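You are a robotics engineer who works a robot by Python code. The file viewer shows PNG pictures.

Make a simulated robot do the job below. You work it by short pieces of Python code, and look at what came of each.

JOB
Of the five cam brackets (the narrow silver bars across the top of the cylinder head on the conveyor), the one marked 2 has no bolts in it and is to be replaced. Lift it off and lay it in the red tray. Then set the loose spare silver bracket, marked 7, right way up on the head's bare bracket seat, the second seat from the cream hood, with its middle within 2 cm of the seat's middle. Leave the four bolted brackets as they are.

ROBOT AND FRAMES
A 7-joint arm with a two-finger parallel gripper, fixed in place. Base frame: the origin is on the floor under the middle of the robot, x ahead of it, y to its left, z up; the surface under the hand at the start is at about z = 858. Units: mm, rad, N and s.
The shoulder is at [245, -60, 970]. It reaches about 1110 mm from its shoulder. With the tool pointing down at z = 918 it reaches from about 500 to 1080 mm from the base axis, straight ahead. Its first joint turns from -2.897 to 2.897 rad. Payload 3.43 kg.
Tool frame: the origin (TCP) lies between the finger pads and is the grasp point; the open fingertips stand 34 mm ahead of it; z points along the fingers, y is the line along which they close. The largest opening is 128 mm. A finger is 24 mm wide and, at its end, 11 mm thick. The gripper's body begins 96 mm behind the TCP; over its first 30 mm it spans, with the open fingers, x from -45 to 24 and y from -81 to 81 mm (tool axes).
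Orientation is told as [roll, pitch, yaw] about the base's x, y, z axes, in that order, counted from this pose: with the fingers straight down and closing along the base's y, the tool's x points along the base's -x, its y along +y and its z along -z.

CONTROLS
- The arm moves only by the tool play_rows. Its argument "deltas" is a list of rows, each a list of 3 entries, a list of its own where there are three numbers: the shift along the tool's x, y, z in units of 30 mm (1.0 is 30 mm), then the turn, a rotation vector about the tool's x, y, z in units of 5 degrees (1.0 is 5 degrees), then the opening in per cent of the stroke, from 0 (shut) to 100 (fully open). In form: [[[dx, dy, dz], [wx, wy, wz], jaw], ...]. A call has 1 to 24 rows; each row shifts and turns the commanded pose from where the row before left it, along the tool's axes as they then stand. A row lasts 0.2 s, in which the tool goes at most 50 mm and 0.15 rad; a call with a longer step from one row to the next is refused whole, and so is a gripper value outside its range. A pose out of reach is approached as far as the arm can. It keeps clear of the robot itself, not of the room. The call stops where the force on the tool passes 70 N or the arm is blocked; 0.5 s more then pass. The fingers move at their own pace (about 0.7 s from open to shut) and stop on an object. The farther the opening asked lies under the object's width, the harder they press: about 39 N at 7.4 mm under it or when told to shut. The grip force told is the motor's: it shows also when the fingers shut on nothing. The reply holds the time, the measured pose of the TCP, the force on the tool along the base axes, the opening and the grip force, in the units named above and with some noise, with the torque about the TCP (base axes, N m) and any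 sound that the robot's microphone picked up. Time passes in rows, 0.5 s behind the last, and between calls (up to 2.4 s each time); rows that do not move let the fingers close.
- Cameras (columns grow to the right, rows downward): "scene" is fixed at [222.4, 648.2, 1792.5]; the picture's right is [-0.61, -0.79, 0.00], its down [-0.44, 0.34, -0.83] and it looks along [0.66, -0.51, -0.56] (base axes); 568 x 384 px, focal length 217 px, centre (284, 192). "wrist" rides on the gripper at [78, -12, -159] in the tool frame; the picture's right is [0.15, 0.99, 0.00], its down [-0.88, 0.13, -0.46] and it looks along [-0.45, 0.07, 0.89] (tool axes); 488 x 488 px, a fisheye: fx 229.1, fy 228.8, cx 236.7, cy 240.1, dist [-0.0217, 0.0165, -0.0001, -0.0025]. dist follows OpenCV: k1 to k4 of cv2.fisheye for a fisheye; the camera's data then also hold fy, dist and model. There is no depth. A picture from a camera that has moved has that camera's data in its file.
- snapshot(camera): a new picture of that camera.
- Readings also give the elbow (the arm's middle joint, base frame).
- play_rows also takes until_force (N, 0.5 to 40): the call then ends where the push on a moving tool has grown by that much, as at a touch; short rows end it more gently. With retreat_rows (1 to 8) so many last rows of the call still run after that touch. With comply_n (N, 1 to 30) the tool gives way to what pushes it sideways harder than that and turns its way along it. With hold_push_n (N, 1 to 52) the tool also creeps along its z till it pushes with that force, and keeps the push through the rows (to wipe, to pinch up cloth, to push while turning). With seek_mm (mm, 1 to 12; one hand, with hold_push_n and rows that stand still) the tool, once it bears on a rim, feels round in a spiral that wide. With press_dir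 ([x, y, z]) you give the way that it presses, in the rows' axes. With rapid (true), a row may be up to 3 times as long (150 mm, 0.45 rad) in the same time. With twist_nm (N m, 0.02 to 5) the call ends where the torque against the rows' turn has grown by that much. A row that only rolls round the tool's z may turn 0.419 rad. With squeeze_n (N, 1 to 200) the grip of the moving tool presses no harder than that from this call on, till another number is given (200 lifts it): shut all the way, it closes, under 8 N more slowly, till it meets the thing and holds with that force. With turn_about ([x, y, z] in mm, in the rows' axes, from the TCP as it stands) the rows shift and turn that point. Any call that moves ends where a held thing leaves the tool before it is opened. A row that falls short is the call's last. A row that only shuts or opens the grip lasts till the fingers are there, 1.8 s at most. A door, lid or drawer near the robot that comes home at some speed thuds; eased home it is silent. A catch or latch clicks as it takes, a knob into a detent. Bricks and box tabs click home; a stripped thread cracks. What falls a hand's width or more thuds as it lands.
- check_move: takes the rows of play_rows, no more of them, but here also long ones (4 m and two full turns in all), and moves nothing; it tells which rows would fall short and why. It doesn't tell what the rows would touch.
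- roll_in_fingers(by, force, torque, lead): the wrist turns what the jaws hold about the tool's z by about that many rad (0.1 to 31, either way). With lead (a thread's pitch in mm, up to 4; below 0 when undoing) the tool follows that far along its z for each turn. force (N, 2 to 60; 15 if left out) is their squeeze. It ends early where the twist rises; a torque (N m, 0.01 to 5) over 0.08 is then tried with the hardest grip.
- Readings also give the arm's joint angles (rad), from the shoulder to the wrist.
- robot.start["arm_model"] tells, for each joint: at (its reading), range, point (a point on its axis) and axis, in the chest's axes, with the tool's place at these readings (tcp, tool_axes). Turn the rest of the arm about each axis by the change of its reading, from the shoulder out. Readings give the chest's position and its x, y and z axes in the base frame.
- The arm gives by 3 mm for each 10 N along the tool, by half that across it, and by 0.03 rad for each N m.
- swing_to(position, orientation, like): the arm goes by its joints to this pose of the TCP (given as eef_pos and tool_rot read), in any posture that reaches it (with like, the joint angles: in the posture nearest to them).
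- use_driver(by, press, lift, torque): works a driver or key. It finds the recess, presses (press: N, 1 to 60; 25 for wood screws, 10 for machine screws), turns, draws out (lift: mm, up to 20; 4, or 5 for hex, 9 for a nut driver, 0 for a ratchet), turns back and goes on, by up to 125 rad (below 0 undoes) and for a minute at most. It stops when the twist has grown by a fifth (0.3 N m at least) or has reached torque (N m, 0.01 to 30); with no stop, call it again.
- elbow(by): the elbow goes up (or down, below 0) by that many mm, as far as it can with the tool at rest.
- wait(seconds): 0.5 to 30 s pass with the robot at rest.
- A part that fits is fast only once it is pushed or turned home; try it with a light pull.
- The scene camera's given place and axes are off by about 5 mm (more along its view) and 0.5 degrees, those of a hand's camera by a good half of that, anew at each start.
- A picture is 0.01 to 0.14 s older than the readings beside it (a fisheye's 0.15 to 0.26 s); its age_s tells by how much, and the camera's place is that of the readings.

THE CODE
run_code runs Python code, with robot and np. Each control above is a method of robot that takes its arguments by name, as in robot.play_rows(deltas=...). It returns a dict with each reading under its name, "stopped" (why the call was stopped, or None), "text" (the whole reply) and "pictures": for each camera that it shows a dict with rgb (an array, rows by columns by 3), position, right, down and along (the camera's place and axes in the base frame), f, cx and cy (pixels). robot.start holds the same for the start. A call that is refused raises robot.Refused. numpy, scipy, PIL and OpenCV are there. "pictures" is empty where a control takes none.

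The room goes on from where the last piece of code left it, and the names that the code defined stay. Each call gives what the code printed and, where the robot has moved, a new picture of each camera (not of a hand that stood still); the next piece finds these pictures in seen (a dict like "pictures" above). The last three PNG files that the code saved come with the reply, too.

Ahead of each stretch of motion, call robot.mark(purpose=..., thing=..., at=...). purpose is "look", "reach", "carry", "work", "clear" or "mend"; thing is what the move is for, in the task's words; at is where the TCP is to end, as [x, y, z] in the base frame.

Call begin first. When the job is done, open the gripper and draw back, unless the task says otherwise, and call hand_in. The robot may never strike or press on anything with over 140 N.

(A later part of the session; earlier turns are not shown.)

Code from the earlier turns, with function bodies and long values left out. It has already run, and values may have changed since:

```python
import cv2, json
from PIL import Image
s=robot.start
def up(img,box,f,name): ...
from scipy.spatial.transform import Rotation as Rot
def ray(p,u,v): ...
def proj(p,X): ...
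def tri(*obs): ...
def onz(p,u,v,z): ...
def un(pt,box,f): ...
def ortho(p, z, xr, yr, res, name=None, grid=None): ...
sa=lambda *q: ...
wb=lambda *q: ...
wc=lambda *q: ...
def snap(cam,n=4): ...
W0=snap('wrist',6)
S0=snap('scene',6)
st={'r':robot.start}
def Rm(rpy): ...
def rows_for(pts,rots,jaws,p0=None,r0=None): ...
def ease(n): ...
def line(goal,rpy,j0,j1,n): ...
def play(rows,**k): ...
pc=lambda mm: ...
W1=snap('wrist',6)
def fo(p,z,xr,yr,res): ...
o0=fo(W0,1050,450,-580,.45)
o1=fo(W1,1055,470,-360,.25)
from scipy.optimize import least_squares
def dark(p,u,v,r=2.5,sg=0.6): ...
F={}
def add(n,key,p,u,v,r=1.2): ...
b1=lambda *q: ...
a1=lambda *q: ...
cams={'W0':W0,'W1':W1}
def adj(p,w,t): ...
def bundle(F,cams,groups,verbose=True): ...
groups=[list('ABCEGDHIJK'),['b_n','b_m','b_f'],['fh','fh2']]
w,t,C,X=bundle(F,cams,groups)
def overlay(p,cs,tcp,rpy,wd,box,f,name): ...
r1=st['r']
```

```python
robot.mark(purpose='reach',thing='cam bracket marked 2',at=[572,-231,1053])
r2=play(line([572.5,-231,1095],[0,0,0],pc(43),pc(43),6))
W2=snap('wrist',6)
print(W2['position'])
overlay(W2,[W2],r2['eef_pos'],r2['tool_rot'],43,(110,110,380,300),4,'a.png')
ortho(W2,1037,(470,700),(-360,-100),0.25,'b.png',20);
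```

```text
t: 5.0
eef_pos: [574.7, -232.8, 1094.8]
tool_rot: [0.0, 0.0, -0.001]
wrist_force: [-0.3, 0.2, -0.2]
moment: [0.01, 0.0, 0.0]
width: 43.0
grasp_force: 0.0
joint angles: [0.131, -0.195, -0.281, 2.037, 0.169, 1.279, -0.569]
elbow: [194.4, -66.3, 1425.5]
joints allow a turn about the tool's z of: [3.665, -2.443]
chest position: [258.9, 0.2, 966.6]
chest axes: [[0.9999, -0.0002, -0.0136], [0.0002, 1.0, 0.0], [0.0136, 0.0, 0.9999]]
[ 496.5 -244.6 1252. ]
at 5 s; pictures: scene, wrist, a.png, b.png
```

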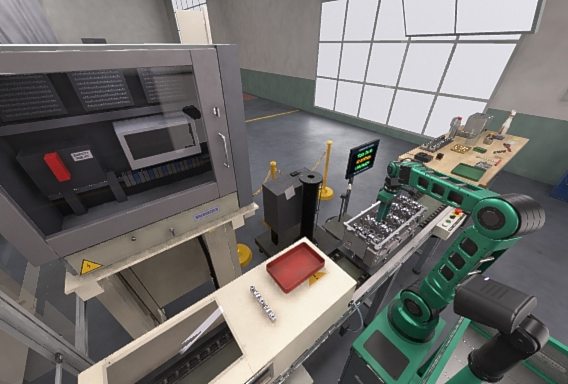

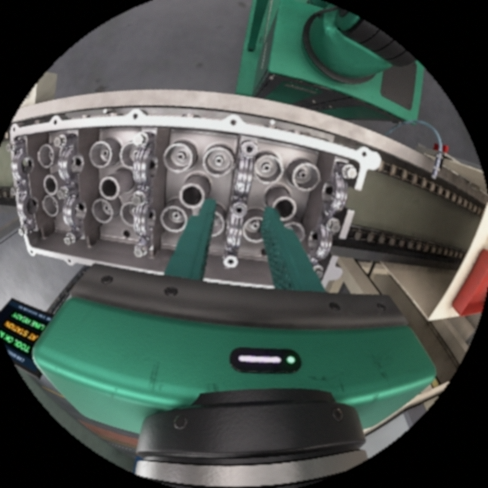

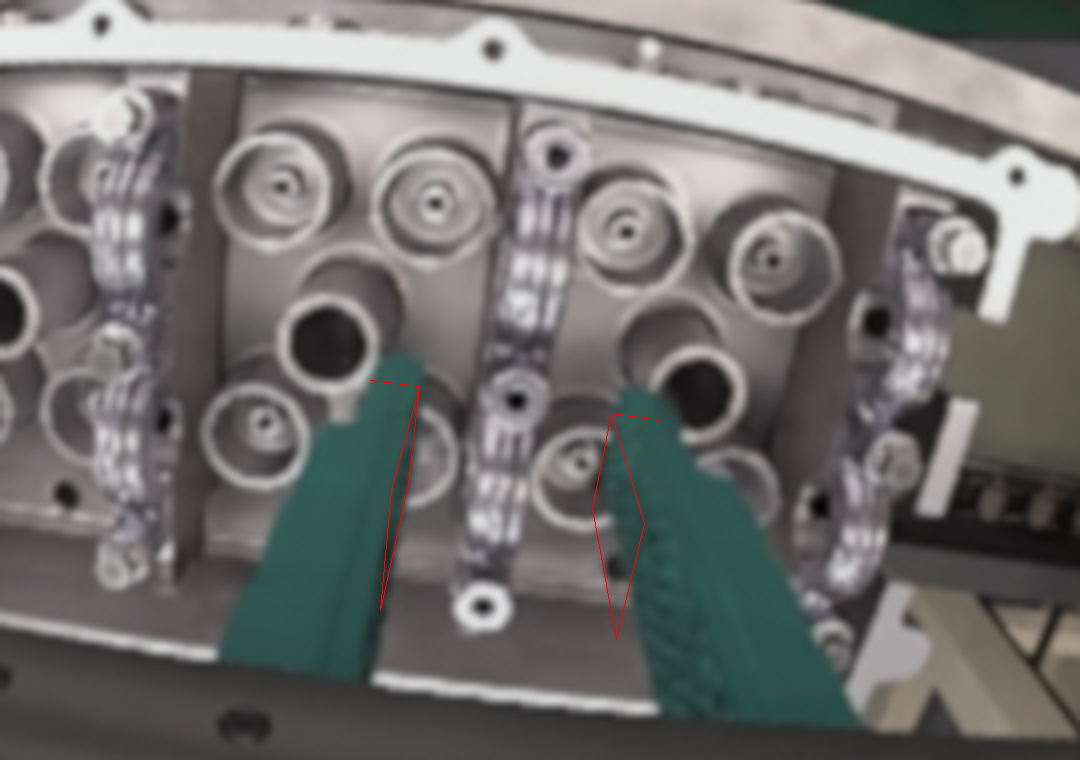

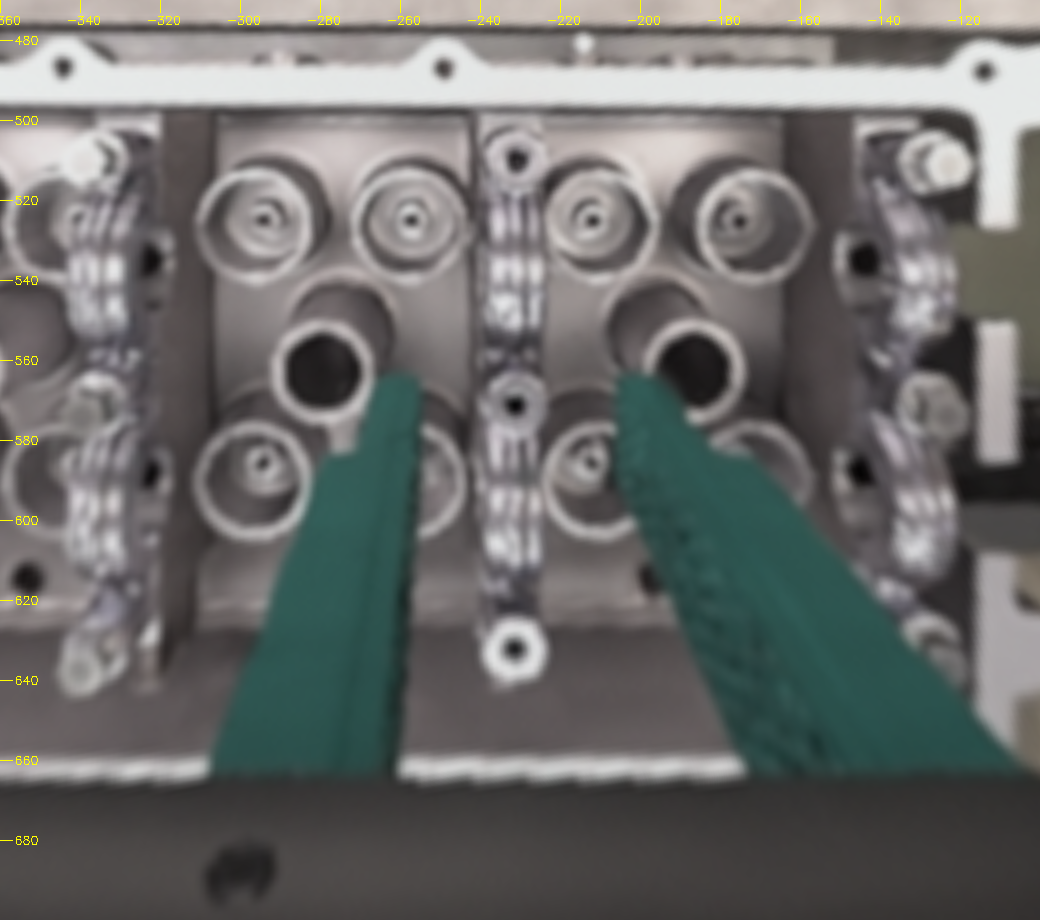

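```python
o2=fo(W2,1037,470,-360,.25)
for n,c in dict(A=(984,71),B=(444,67),C=(63,67),b_n=(516,159),b_m=(515,405),b_f=(514,649),fh2=(27,578)).items(): add(n,'W2',*o2(*c))
add('E','W2',W2,54,122,2);add('G','W2',W2,16,130,2);add('J','W2',W2,69,261,2)
for n,c in dict(v1=(263,220),v2=(411,220),v3=(592,220),v4=(739,221),v5=(263,463),v6=(591,463)).items(): add(n,'W2',*o2(*c))
for n,c in dict(v1=(268,208),v2=(415,209),v3=(596,209),v4=(744,209),v5=(267,452),v6=(596,452)).items(): add(n,'W1',*o1(*c),r=.7)
for n,a,b,c in [('tR',(891,254),(690,356),(694,369)),('tL',(674,253),(326,357),(322,372))]:
    add(n,'W0',*o0(*a),r=0);add(n,'W1',*o1(*b),r=0);add(n,'W2',*o2(*c),r=0)
cams['W2']=W2
groups=[list('ABCEGDHIJK'),['b_n','b_m','b_f'],['fh','fh2'],['tR','tL'],['v%d'%i for i in range(1,7)]]
w,t,C,X=bundle(F,cams,groups)
up(W2['rgb'],(205,125,285,285),7,'a.png')
up(W2['rgb'],(10,115,170,275),7,'b.png')
```

```text
A W2 [363.8 153.6] [363.74 153.61]
B W2 [233.  121.7] [232.64 121.96]
C W2 [134.9 115.8] [134.93 115.65]
b_n W2 [248.8 148.5] [248.64 148.18]
b_m W2 [238.7 209.7] [238.67 209.78]
b_f W2 [230.2 261.3] [230.29 261.17]
fh2 W2 [126.1 233.2] [125.72 233.  ]
E W2 [ 54 122] [ 54.9  121.85]
G W2 [ 16 130] [ 14.1 129.4]
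J W2 [ 69 261] [ 69.  260.4]
v1 W2 [179.8 156.4] [179.88 156.32]
v2 W2 [218.4 160.4] [218.45 160.41]
v3 W2 [266.2 167.4] [266.28 167.63]
v4 W2 [302.7 174.7] [302.84 174.91]
v5 W2 [175.8 215.3] [175.78 215.16]
v6 W2 [254.9 225.5] [255.   225.46]
v1 W1 [186.  155.6] [185.89 155.69]
v2 W1 [216.9 159.1] [217.03 159.1 ]
v3 W1 [255.6 164.5] [255.73 164.63]
v4 W1 [286.2 170. ] [286.16 170.08]
v5 W1 [181.9 203.9] [181.63 203.83]
v6 W1 [247.3 212.4] [247.35 212.2 ]
tR W0 [212.1 170.3] [212.08 170.34]
tR W1 [269.4 197. ] [269.43 197.  ]
tR W2 [284.  207.9] [284.03 207.93]
tL W0 [166.8 165.6] [166.76 165.63]
tL W1 [195. 187.] [195.01 186.95]
tL W2 [191.4 195.7] [191.35 195.72]
cost 18.160463929372032 w [-0.0014  0.011   0.0015] t [ 0.  -0.1  0. ]
[[-4.0000e-04  1.6000e-03  1.0000e-04  4.8450e-01  9.2300e-02  4.2900e-02]
 [ 2.0000e-04  3.0000e-04 -3.0000e-04 -6.6950e-01 -3.4580e-01  9.2310e-01]
 [ 1.0000e-04 -1.2000e-03  4.0000e-04  5.4300e-02  2.0660e-01 -1.8318e+00]]
A [ 485.7 -100.2 1020.8] [3.4 3.5 4.1]
B [ 485.3 -247.4 1020.7] [3.3 3.2 4.1]
C [ 485.3 -350.  1020.7] [3.3 3.3 4.1]
E [ 485.6 -465.6 1020.7] [3.5 3.6 4.1]
G [ 485.8 -557.3 1020.6] [3.8 4.  4.1]
D [ 682.8 -247.9 1020.7] [3.9 3.5 4.1]
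J [ 682.7 -466.4 1020.7] [4.  3.9 4.1]
K [ 682.8 -557.6 1020.7] [4.2 4.3 4.1]
b_n [ 509.2 -228.5 1032.8] [3.3 3.2 4.2]
b_m [ 572.6 -228.5 1032.9] [3.4 3.3 4.2]
b_f [ 635.2 -228.6 1032.8] [3.7 3.4 4.2]
fh [ 660.2 -175.   954.5] [4.1 3.7 5.2]
fh2 [ 659.3 -392.   954.5] [4.  3.9 5.2]
v1 [ 532.7 -306.   975. ] [3.5 3.5 6.4]
v2 [ 532.8 -258.2  975. ] [3.5 3.3 6.4]
v3 [ 532.8 -199.4  975. ] [3.5 3.4 6.4]
v4 [ 532.9 -151.5  975. ] [3.6 3.7 6.4]
v5 [ 611.3 -306.1  974.9] [4.1 3.6 6.4]
v6 [ 611.3 -199.4  975. ] [4.1 3.5 6.4]
tR [ 571.7 -175.1 1006.2] [3.5 3.4 4.6]
tL [ 572.3 -282.2 1006.1] [3.5 3.3 4.6]
at 5 s; pictures: a.png, b.png
```

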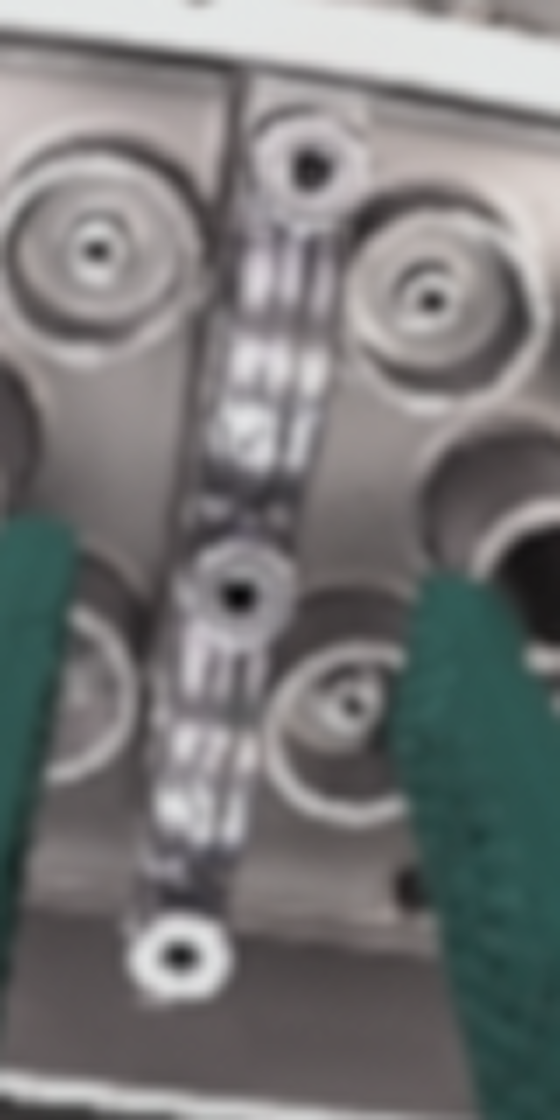

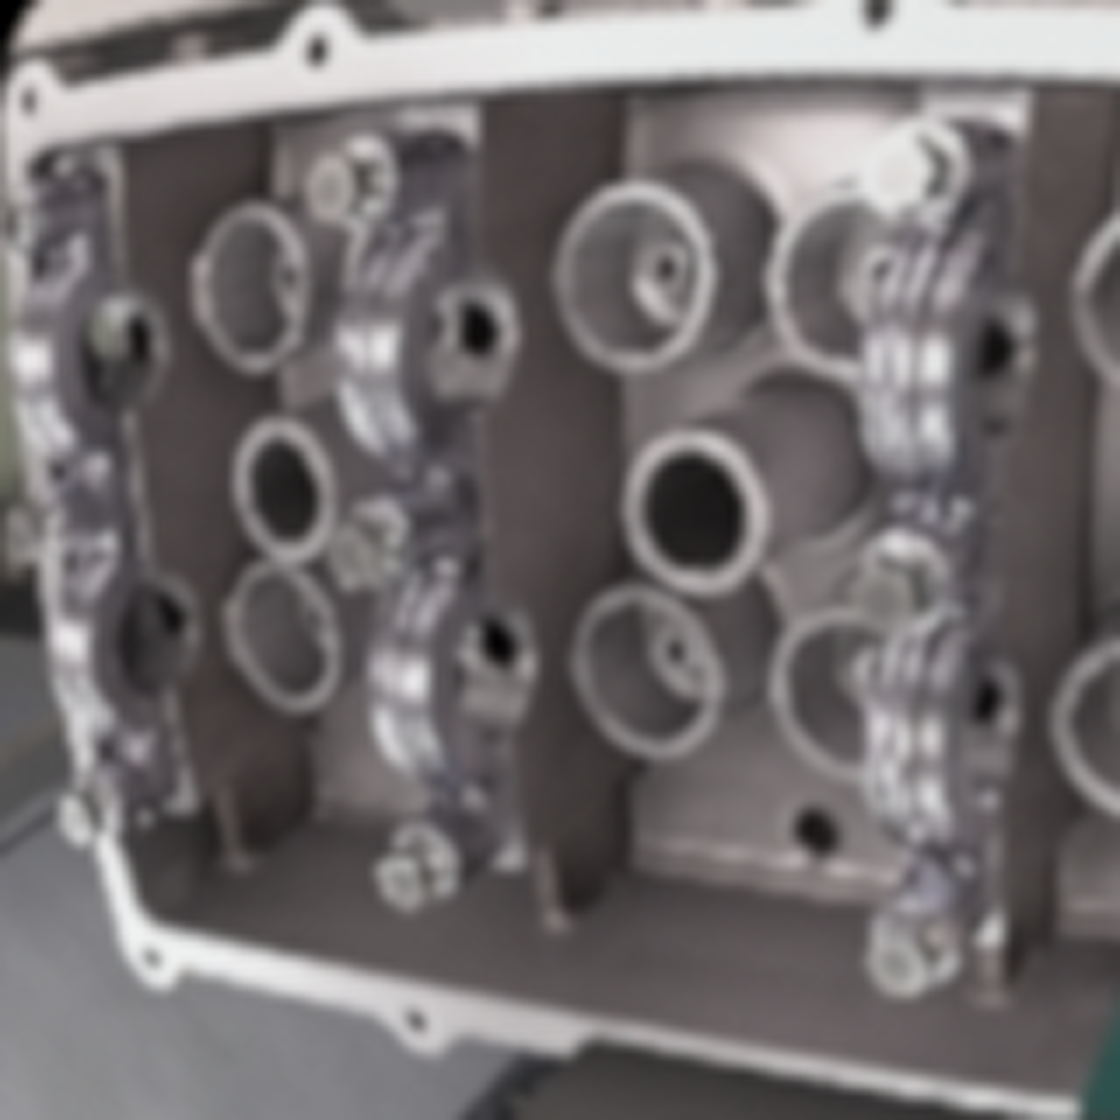

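```python
robot.mark(purpose='reach',thing='cam bracket marked 2',at=[574,-231,1051])
rows=line([574,-231.3,1051],[0,0,-0.001],pc(43),pc(34),6)+[[[0,0,0],[0,0,0],0]]
r3=play(rows)
W3=snap('wrist',6)
print(W3['position'])
up(W3['rgb'],(110,100,380,300),4,'a.png')
```

```text
t: 7.3
eef_pos: [574.7, -231.7, 1051.7]
tool_rot: [-0.004, 0.002, 0.0]
wrist_force: [0.0, 0.6, 0.0]
moment: [0.0, 0.03, 0.0]
width: 15.7
grasp_force: 39.5
joint angles: [0.124, -0.175, -0.3, 2.126, 0.127, 1.168, -0.536]
elbow: [202.8, -66.5, 1424.2]
joints allow a turn about the tool's z of: [3.491, -2.443]
chest position: [258.9, 0.2, 966.6]
chest axes: [[0.9999, -0.0002, -0.0137], [0.0002, 1.0, 0.0], [0.0137, 0.0, 0.9999]]
[ 497.3 -242.1 1211.4]
at 7 s; pictures: scene, wrist, a.png
```

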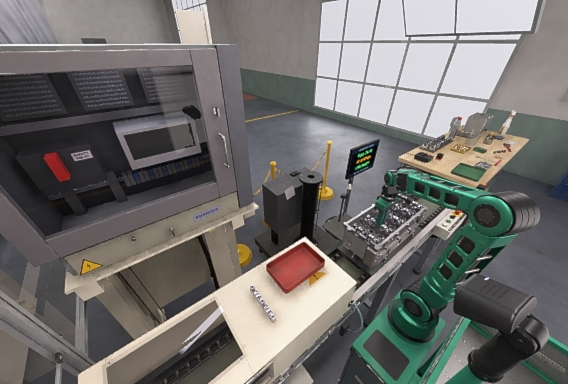

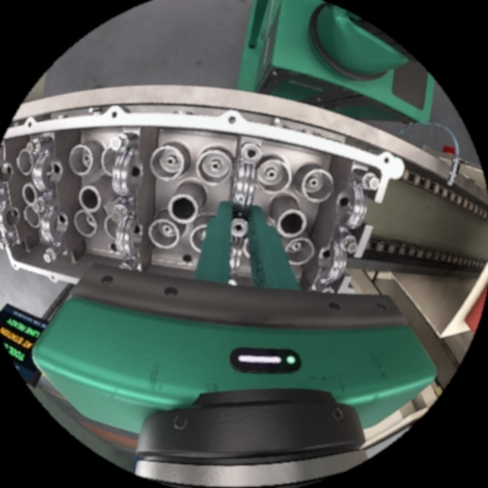

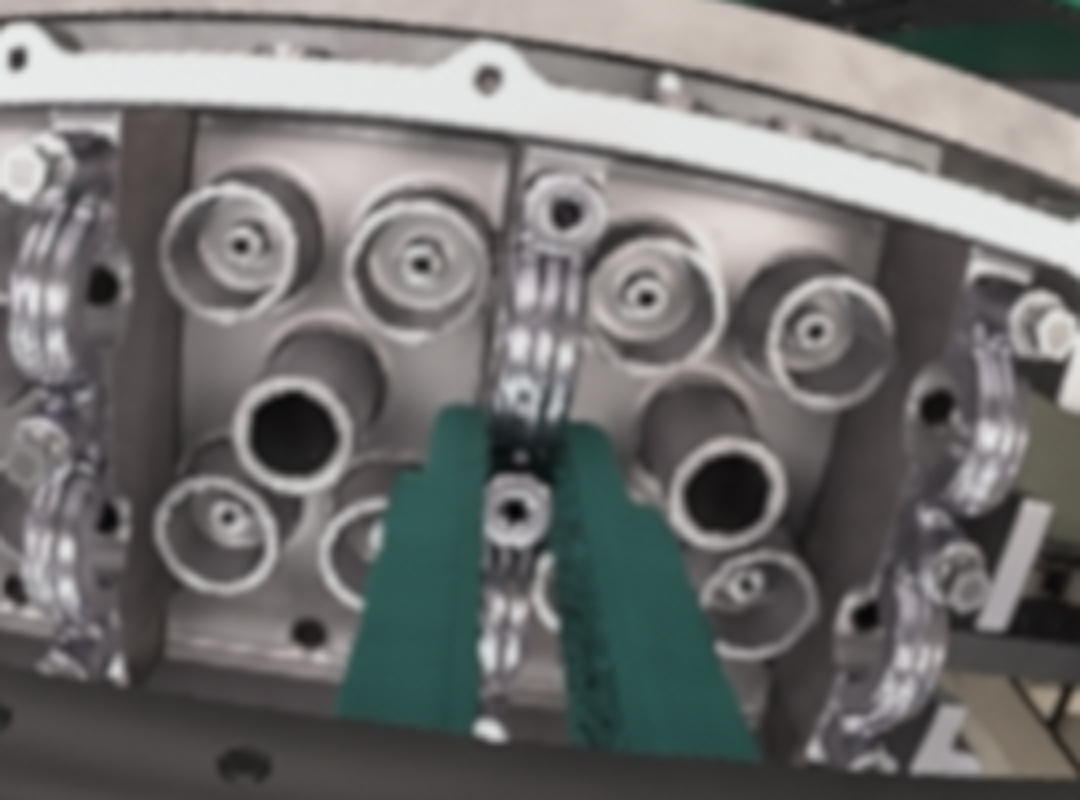

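```python
sc=lambda *q:un(q,(335,180),10)
up(S0['rgb'],(235,228,365,330),8,'a.png')
up(W1['rgb'],(398,160,488,315),7,'b.png')
up(W0['rgb'],(330,130,488,290),6,'c.png')
obs={'A':sc(447,665),'B':sc(622,526),'C':sc(724,433),'G':sc(910,283),'K':sc(585,125),'D':sc(270,320),'J':sc(495,178)}
def rs(x):
    q=adj(S0,x[:3],x[3:]);return np.concatenate([x[:3]/.009,x[3:]/6]+[(proj(q,X[n])-obs[n])/.4 for n in obs])
so=least_squares(rs,np.zeros(6),x_scale='jac');print(so.x.round(4),so.fun.round(1));SC=adj(S0,so.x[:3],so.x[3:])
sa=lambda *q:(SC,*un(q,(230,170),5)); wc=lambda *q:(C['W0'],*un(q,(330,130),6))
for n,a,b in [('hood1',sa(634,563),wc(237,70)),
 ('tr1',sa(473,455),wc(255,402)),('tr2',sa(368,362),wc(200,708)),('tr3',sa(183,480),wc(485,748)),('tr4',sa(280,603),wc(583,512)),
 ('tri1',sa(484,514),wc(292,338)),('tri2',sa(397,584),wc(445,388)),
 ('sp1',sa(217,745),wc(690,450)),('sp2',sa(110,588),wc(598,690))]:
    print(n,*tri(a,b))
```

```text
[-1.2500e-02  9.0000e-04  4.6000e-03 -1.2800e-01  9.4479e+00 -9.8770e-01] [-1.4  0.1  0.5 -0.   1.6 -0.2 -0.3  0.8 -1.  -0.2  0.   0.9 -0.  -0.7
 -1.2 -0.4  1.6  0.2  0.9 -0.4]
hood1 [ 427.1  155.3 1057.9] [0.0, 0.0]
tr1 [ 552.2  191.5 1078.5] [4.5, 4.5]
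tr2 [ 670.   202.6 1095.3] [0.9, 0.9]
tr3 [ 669.7  389.7 1092.4] [0.6, 0.6]
tr4 [ 548.3  392.1 1089.8] [0.7, 0.7]
tri1 [ 522.   212.7 1059.7] [0.8, 0.8]
tri2 [ 520.9  305.2 1059.9] [0.4, 0.4]
sp1 [ 503.6  476.5 1077.3] [0.1, 0.1]
sp2 [ 634.2  475.5 1080.3] [0.2, 0.2]
at 7 s; pictures: a.png, b.png, c.png
```

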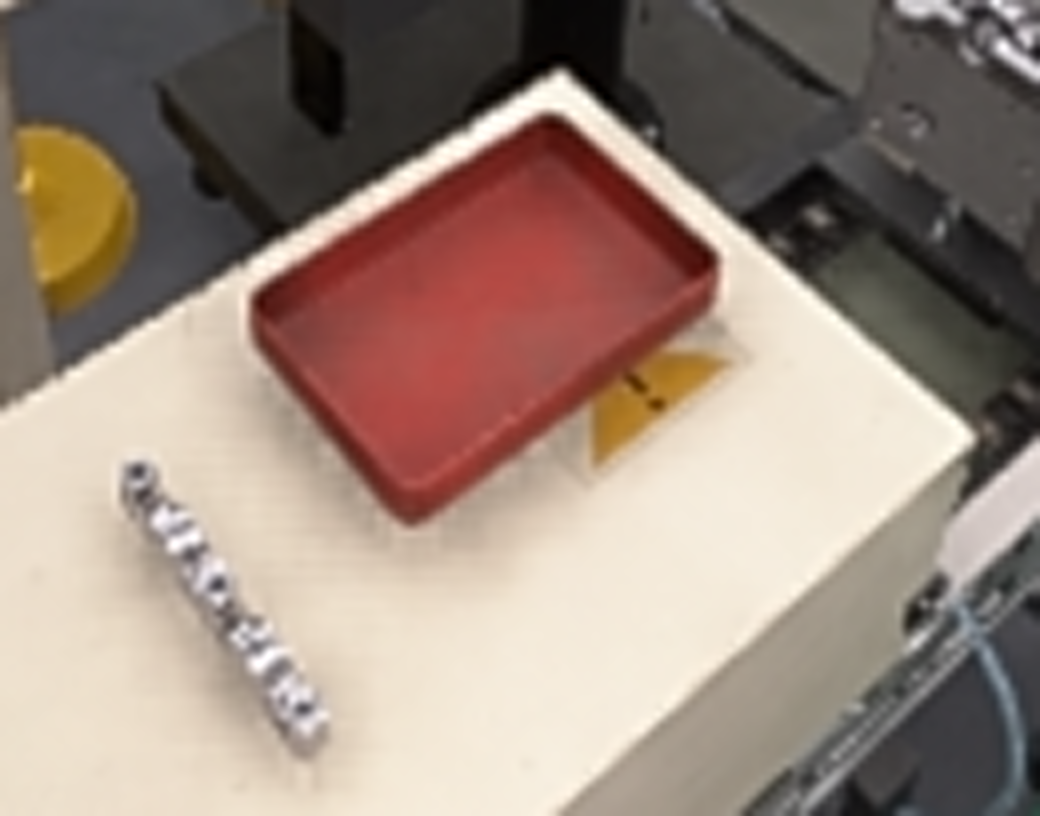

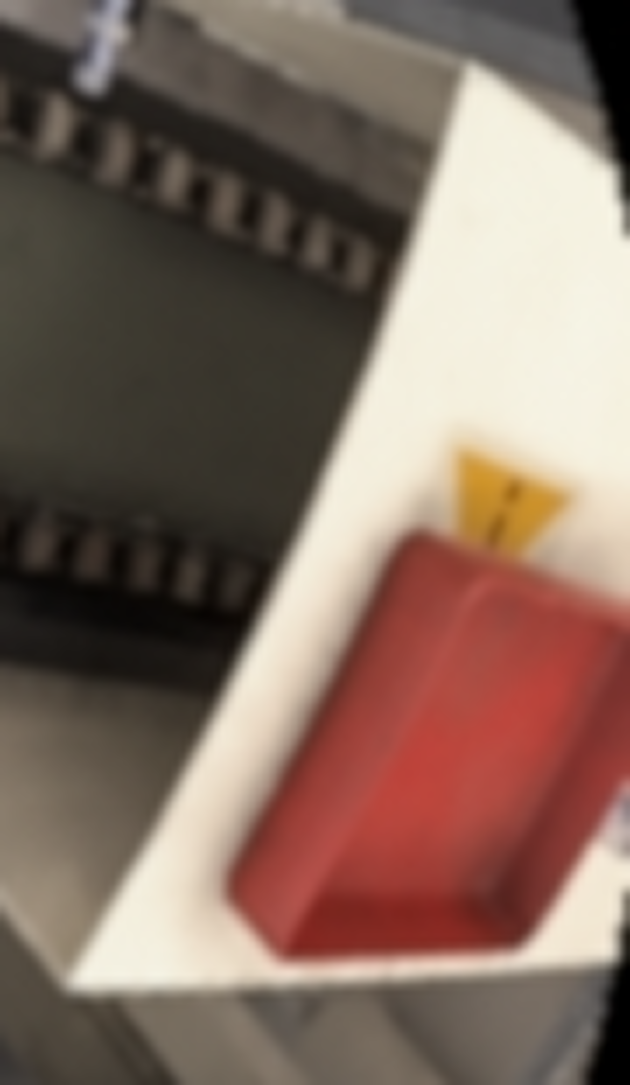

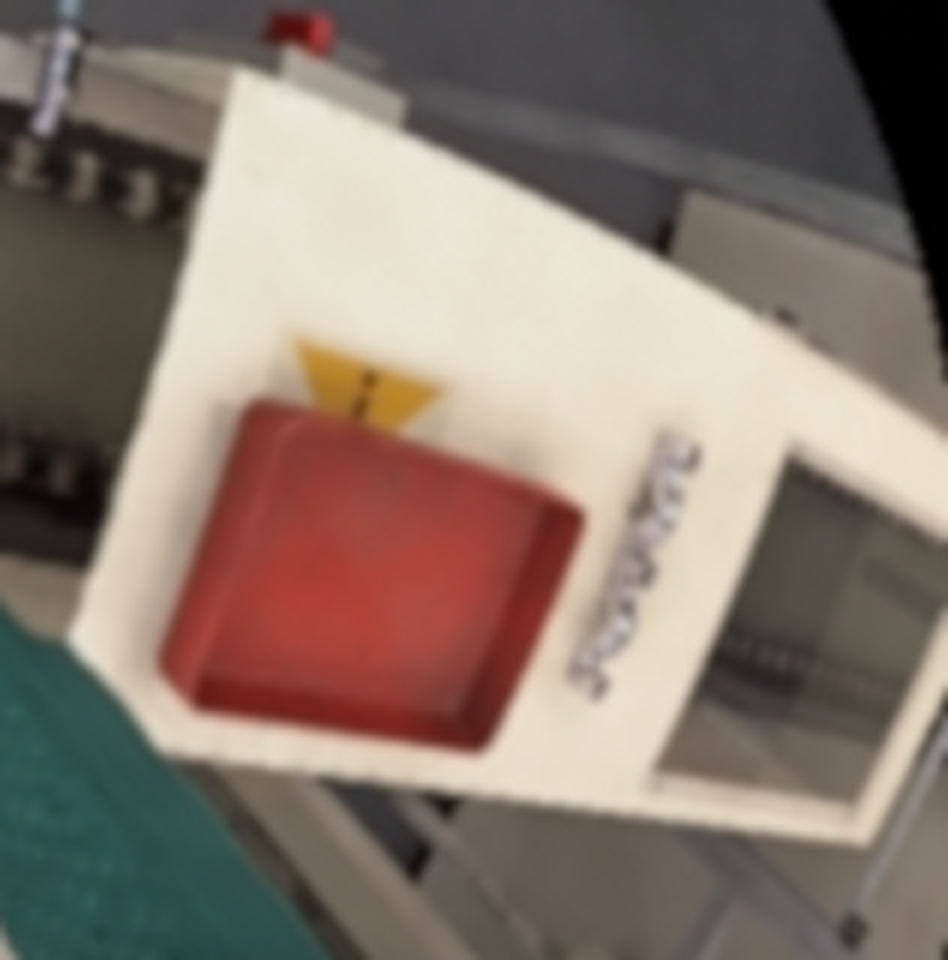

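```python
def curve(way,rad):
    way=[np.array(q,float) for q in way];out=[way[0]]
    for a,b,c,r in zip(way,way[1:],way[2:],rad):
        r1,r2=r if isinstance(r,tuple) else (r,r)
        u=b+(a-b)/np.linalg.norm(a-b)*r1;v=b+(c-b)/np.linalg.norm(c-b)*r2
        out+=[(1-t)**2*u+2*t*(1-t)*b+t*t*v for t in np.linspace(0,1,30)]
    out.append(way[-1]);out=np.array(out)
    L=np.r_[0,np.cumsum(np.linalg.norm(np.diff(out,axis=0),axis=1))];return out,L
def path(way,rad,rpy,n,jaw,turn=(0,1),jspan=(0,1),show=False):
    p=np.array(st['r']['eef_pos']);r=np.array(st['r']['tool_rot'])
    out,L=curve([p]+way,rad);e=ease(n)
    pts=np.stack([np.interp(e*L[-1],L,out[:,i]) for i in range(3)],1)
    a=np.clip((e-turn[0])/(turn[1]-turn[0]),0,1);b=np.clip((e-jspan[0])/(jspan[1]-jspan[0]),0,1)
    rots=[r+(np.array(rpy)-r)*x for x in a]
    if show: print(np.c_[pts,np.array(rots)[:,2]].round(2))
    return rows_for(pts,rots,[jaw[0]+(jaw[1]-jaw[0])*x for x in b])
np.set_printoptions(suppress=True)
rows=path([[574.7,-231.7,1190],[610,292,1195],[610,292,1160]],[(85,110),(70,30)],[0,0,np.pi/2],24,(0,0),turn=(.15,.97),show=True)
print(robot.check_move(deltas=rows)['text'])
```

```text
[[ 574.7  -231.7  1054.97    0.  ]
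 [ 574.7  -231.7  1064.41    0.  ]
 [ 574.7  -231.7  1079.46    0.  ]
 [ 574.7  -231.7  1099.55    0.  ]
 [ 574.81 -230.11 1124.03    0.  ]
 [ 575.45 -220.5  1150.68    0.01]
 [ 576.95 -198.39 1173.17    0.11]
 [ 579.1  -166.48 1186.13    0.21]
 [ 581.55 -130.01 1190.84    0.32]
 [ 584.15  -91.5  1191.34    0.43]
 [ 586.82  -51.88 1191.72    0.55]
 [ 589.53  -11.69 1192.1     0.67]
 [ 592.24   28.49 1192.48    0.79]
 [ 594.91   68.12 1192.86    0.91]
 [ 597.5   106.62 1193.23    1.02]
 [ 599.99  143.45 1193.58    1.13]
 [ 602.32  178.04 1193.91    1.23]
 [ 604.46  209.83 1194.22    1.33]
 [ 606.38  238.27 1194.02    1.41]
 [ 608.02  262.58 1191.02    1.49]
 [ 609.27  281.19 1183.84    1.55]
 [ 609.91  290.71 1172.56    1.57]
 [ 610.    292.   1163.27    1.57]
 [ 610.    292.   1160.      1.57]]
every row is in reach
at 7 s; pictures: scene, wrist
```

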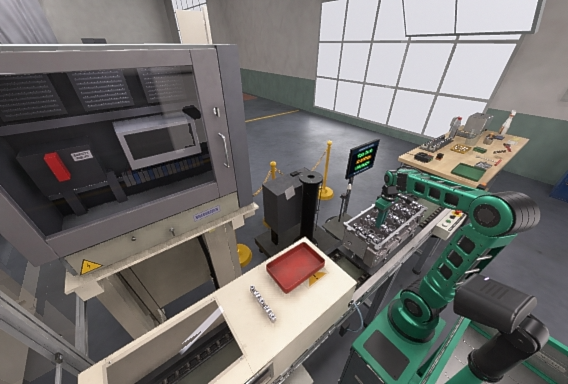

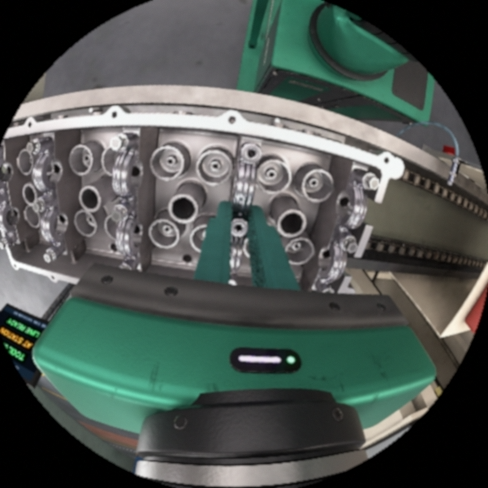

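```python
robot.mark(purpose='carry',thing='cam bracket marked 2 to the red tray',at=[610,292,1106])
r4=play(rows)
W4=snap('wrist',6);S4=snap('scene',4)
up(W4['rgb'],(90,60,400,310),3.5,'a.png')
ortho(W4,1091,(500,730),(150,440),0.28,'b.png',20);
up(S4['rgb'],(235,170,435,330),5,'c.png')
```

```text
t: 13.1
eef_pos: [610.8, 291.5, 1164.0]
tool_rot: [0.001, -0.009, 1.566]
wrist_force: [0.3, -1.0, -1.0]
moment: [-0.01, -0.02, 0.02]
width: 15.7
grasp_force: 39.4
joint angles: [-0.787, 0.094, 0.01, 1.569, 0.035, 1.461, -0.805]
elbow: [303.8, 0.7, 1420.7]
joints allow a turn about the tool's z of: [4.887, -3.316]
chest position: [259.0, 0.3, 966.6]
chest axes: [[0.9999, -0.0001, -0.0137], [0.0001, 1.0, 0.0], [0.0137, 0.0, 0.9999]]
at 13 s; pictures: scene, wrist, a.png, b.png, c.png
```

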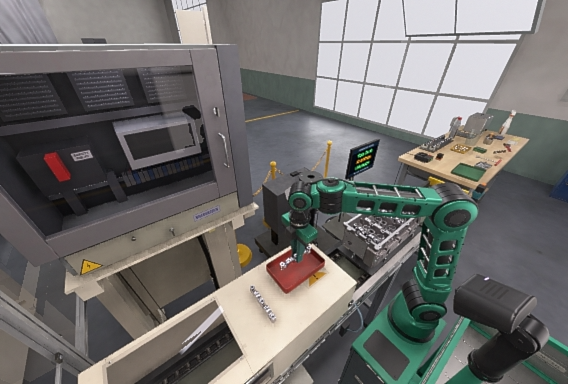

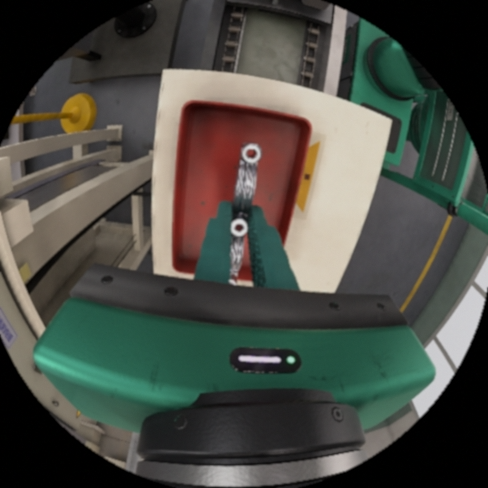

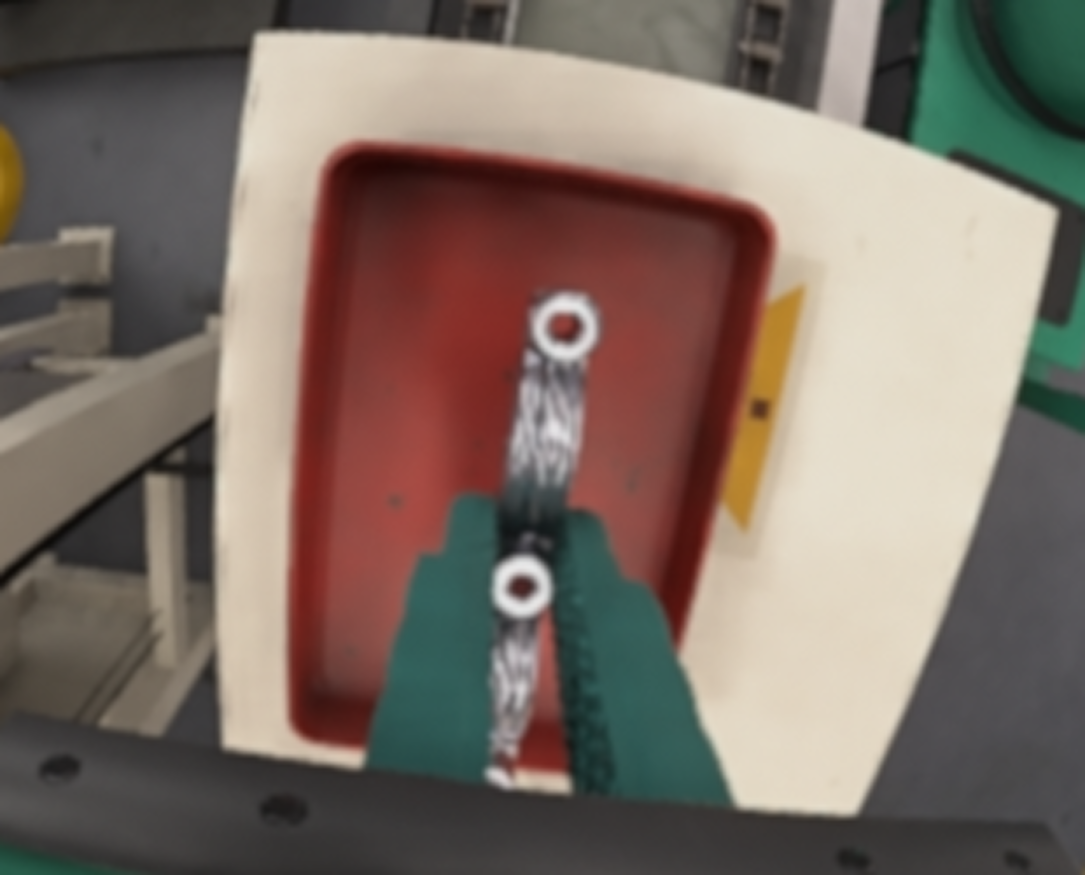

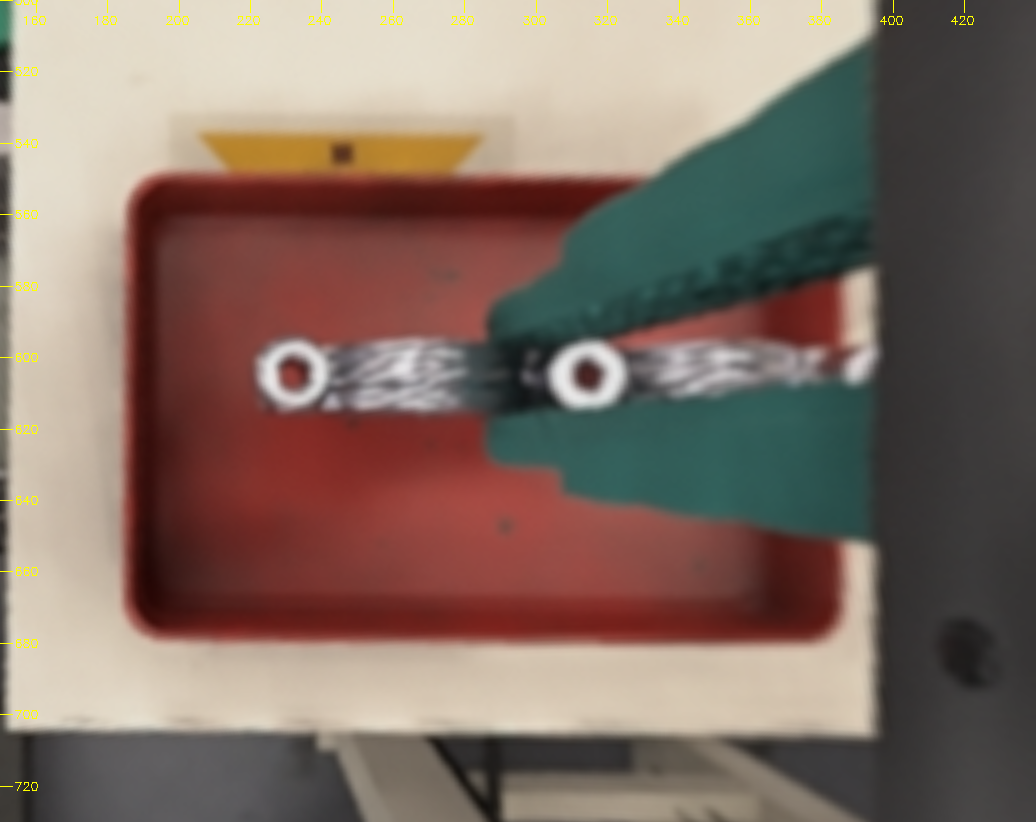

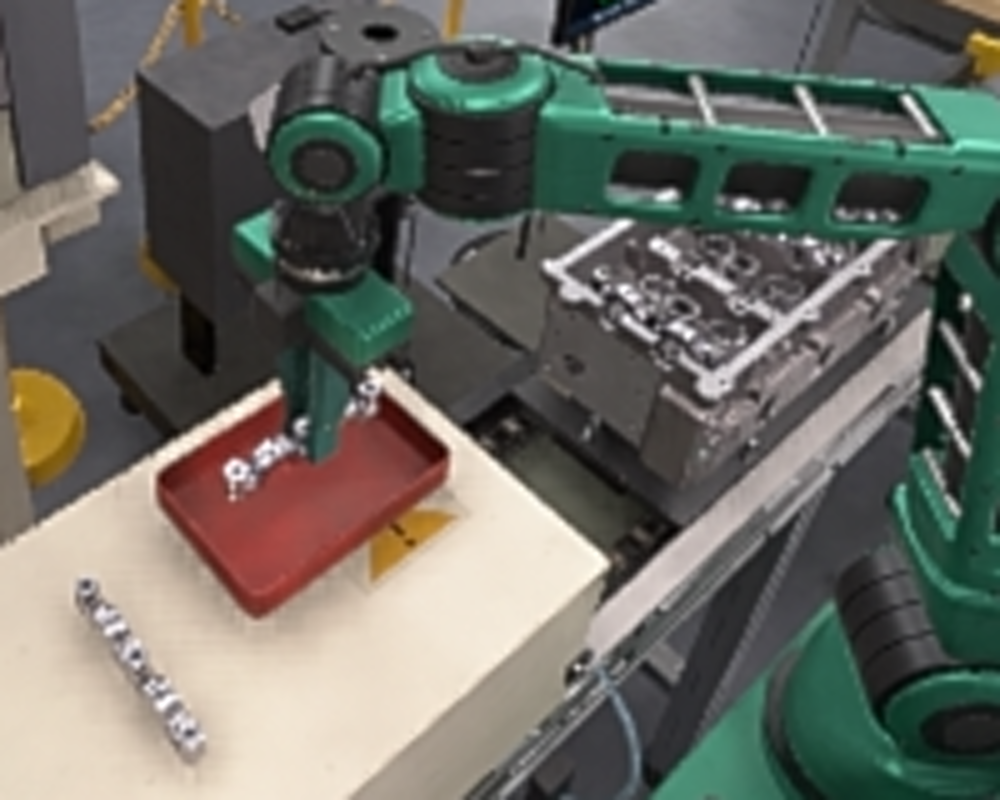

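```python
def lower(xy,rpy,zs,jaw,nxy=5):
    p=np.array(st['r']['eef_pos']);r=np.array(st['r']['tool_rot'])
    a=np.clip(np.arange(1,len(zs)+1)/nxy,0,1)
    return rows_for([[*(p[:2]+(np.array(xy)-p[:2])*b),z] for b,z in zip(a,zs)],[r+(np.array(rpy)-r)*b for b in a],[jaw]*len(zs))
robot.mark(purpose='carry',thing='cam bracket marked 2 to the red tray',at=[612,288,1106])
zs=list(np.arange(1159,1115,-5.))+list(np.arange(1116,1091,-2.))
print(len(zs))
r5=play(lower([612,288],[0,-0.002,1.57],zs,0),until_force=4)
W5=snap('wrist',4)
up(W5['rgb'],(90,60,400,310),3.5,'a.png')
```

```text
22
t: 17.1
eef_pos: [610.6, 288.8, 1104.3]
tool_rot: [0.0, 0.002, 1.576]
wrist_force: [0.6, -0.1, -0.8]
moment: [0.04, 0.03, 0.03]
width: 15.7
grasp_force: 38.7
joint angles: [-0.789, 0.108, 0.01, 1.702, 0.051, 1.323, -0.827]
elbow: [309.9, 3.7, 1417.9]
joints allow a turn about the tool's z of: [4.538, -2.967]
chest position: [259.0, 0.3, 966.6]
chest axes: [[0.9999, -0.0001, -0.0137], [0.0001, 1.0, 0.0], [0.0137, 0.0, 0.9999]]
stopped in row 18: the force on the tool changed by as much as was asked; the commanded pose now lies on the row's line, as far along as the tool got
at 17 s; pictures: scene, wrist, a.png
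```

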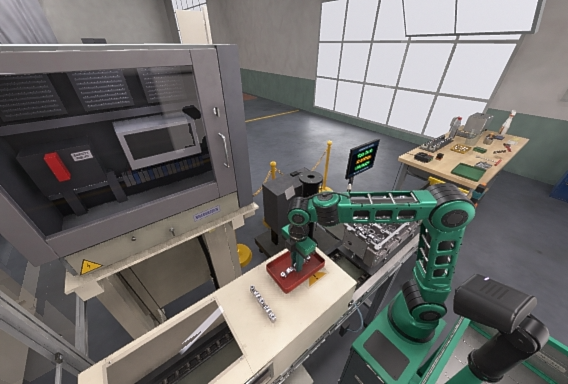

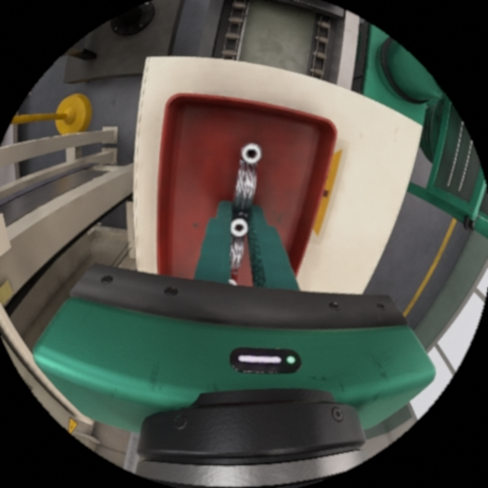

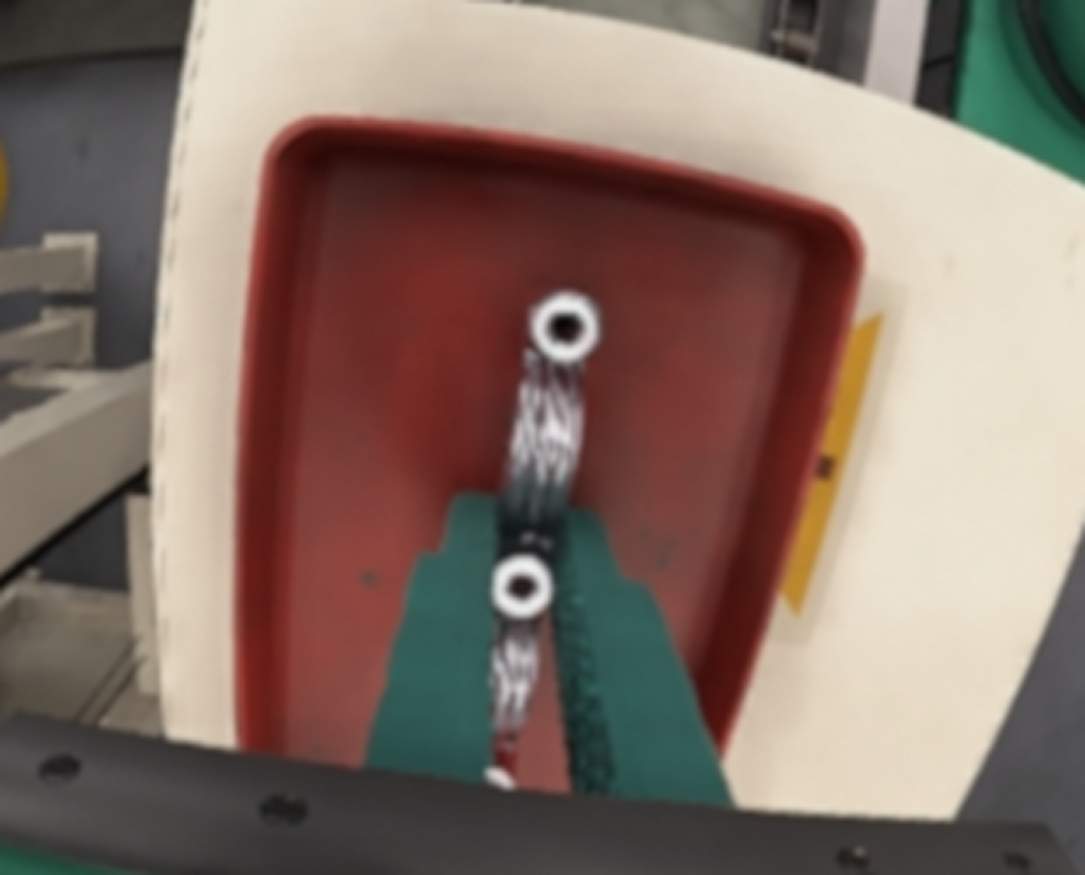

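```python
rows=path([[610.6,288.8,1180],[572,468,1180],[572,468,1148]],[(45,60),(60,28)],[0,0,0],20,(pc(44),pc(44)),turn=(.15,.99),show=True)
print(robot.check_move(deltas=rows)['text'])
robot.mark(purpose='clear',thing='cam bracket marked 2 in the red tray',at=[610.6,288.8,1104.3])
robot.play_rows(deltas=[[[0,0,0],[0,0,0],pc(44)]])
robot.mark(purpose='reach',thing='spare bracket marked 7',at=[572,468,1101])
r6=play(rows)
W6=snap('wrist',6);S6=snap('scene',4)
up(W6['rgb'],(170,110,320,300),5.5,'a.png')
ortho(W6,1084,(470,700),(340,600),0.25,'b.png',20);
up(S6['rgb'],(235,170,435,330),5,'c.png')
```

```text
[[ 610.6   288.8  1106.16    1.58]
 [ 610.6   288.8  1111.49    1.58]
 [ 610.6   288.8  1119.9     1.58]
 [ 610.6   288.8  1131.01    1.58]
 [ 610.44  289.53 1144.39    1.56]
 [ 609.36  294.55 1158.76    1.45]
 [ 606.87  306.11 1170.59    1.33]
 [ 603.36  322.39 1177.33    1.2 ]
 [ 599.44  340.59 1179.83    1.06]
 [ 595.4   359.36 1180.      0.92]
 [ 591.36  378.13 1180.      0.78]
 [ 587.4   396.52 1180.      0.64]
 [ 583.6   414.16 1179.94    0.51]
 [ 580.05  430.63 1178.85    0.39]
 [ 576.88  445.35 1175.99    0.27]
 [ 574.29  457.38 1170.74    0.18]
 [ 572.63  465.08 1163.06    0.1 ]
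 [ 572.05  467.78 1155.18    0.03]
 [ 572.    468.   1149.86    0.  ]
 [ 572.    468.   1148.      0.  ]]
every row is in reach
t: 22.4
eef_pos: [573.4, 468.5, 1147.5]
tool_rot: [-0.003, 0.0, -0.006]
wrist_force: [-0.7, -0.3, -1.1]
moment: [-0.02, 0.0, 0.0]
width: 44.7
grasp_force: 0.0
joint angles: [-1.157, 0.44, -0.019, 1.134, 0.806, 1.56, 0.339]
elbow: [340.4, 148.7, 1366.1]
joints allow a turn about the tool's z of: [3.491, -5.411]
chest position: [258.9, 0.3, 966.6]
chest axes: [[0.9999, 0.0, -0.0137], [0.0, 1.0, -0.0001], [0.0137, 0.0001, 0.9999]]
at 22 s; pictures: scene, wrist, a.png, b.png, c.png
```

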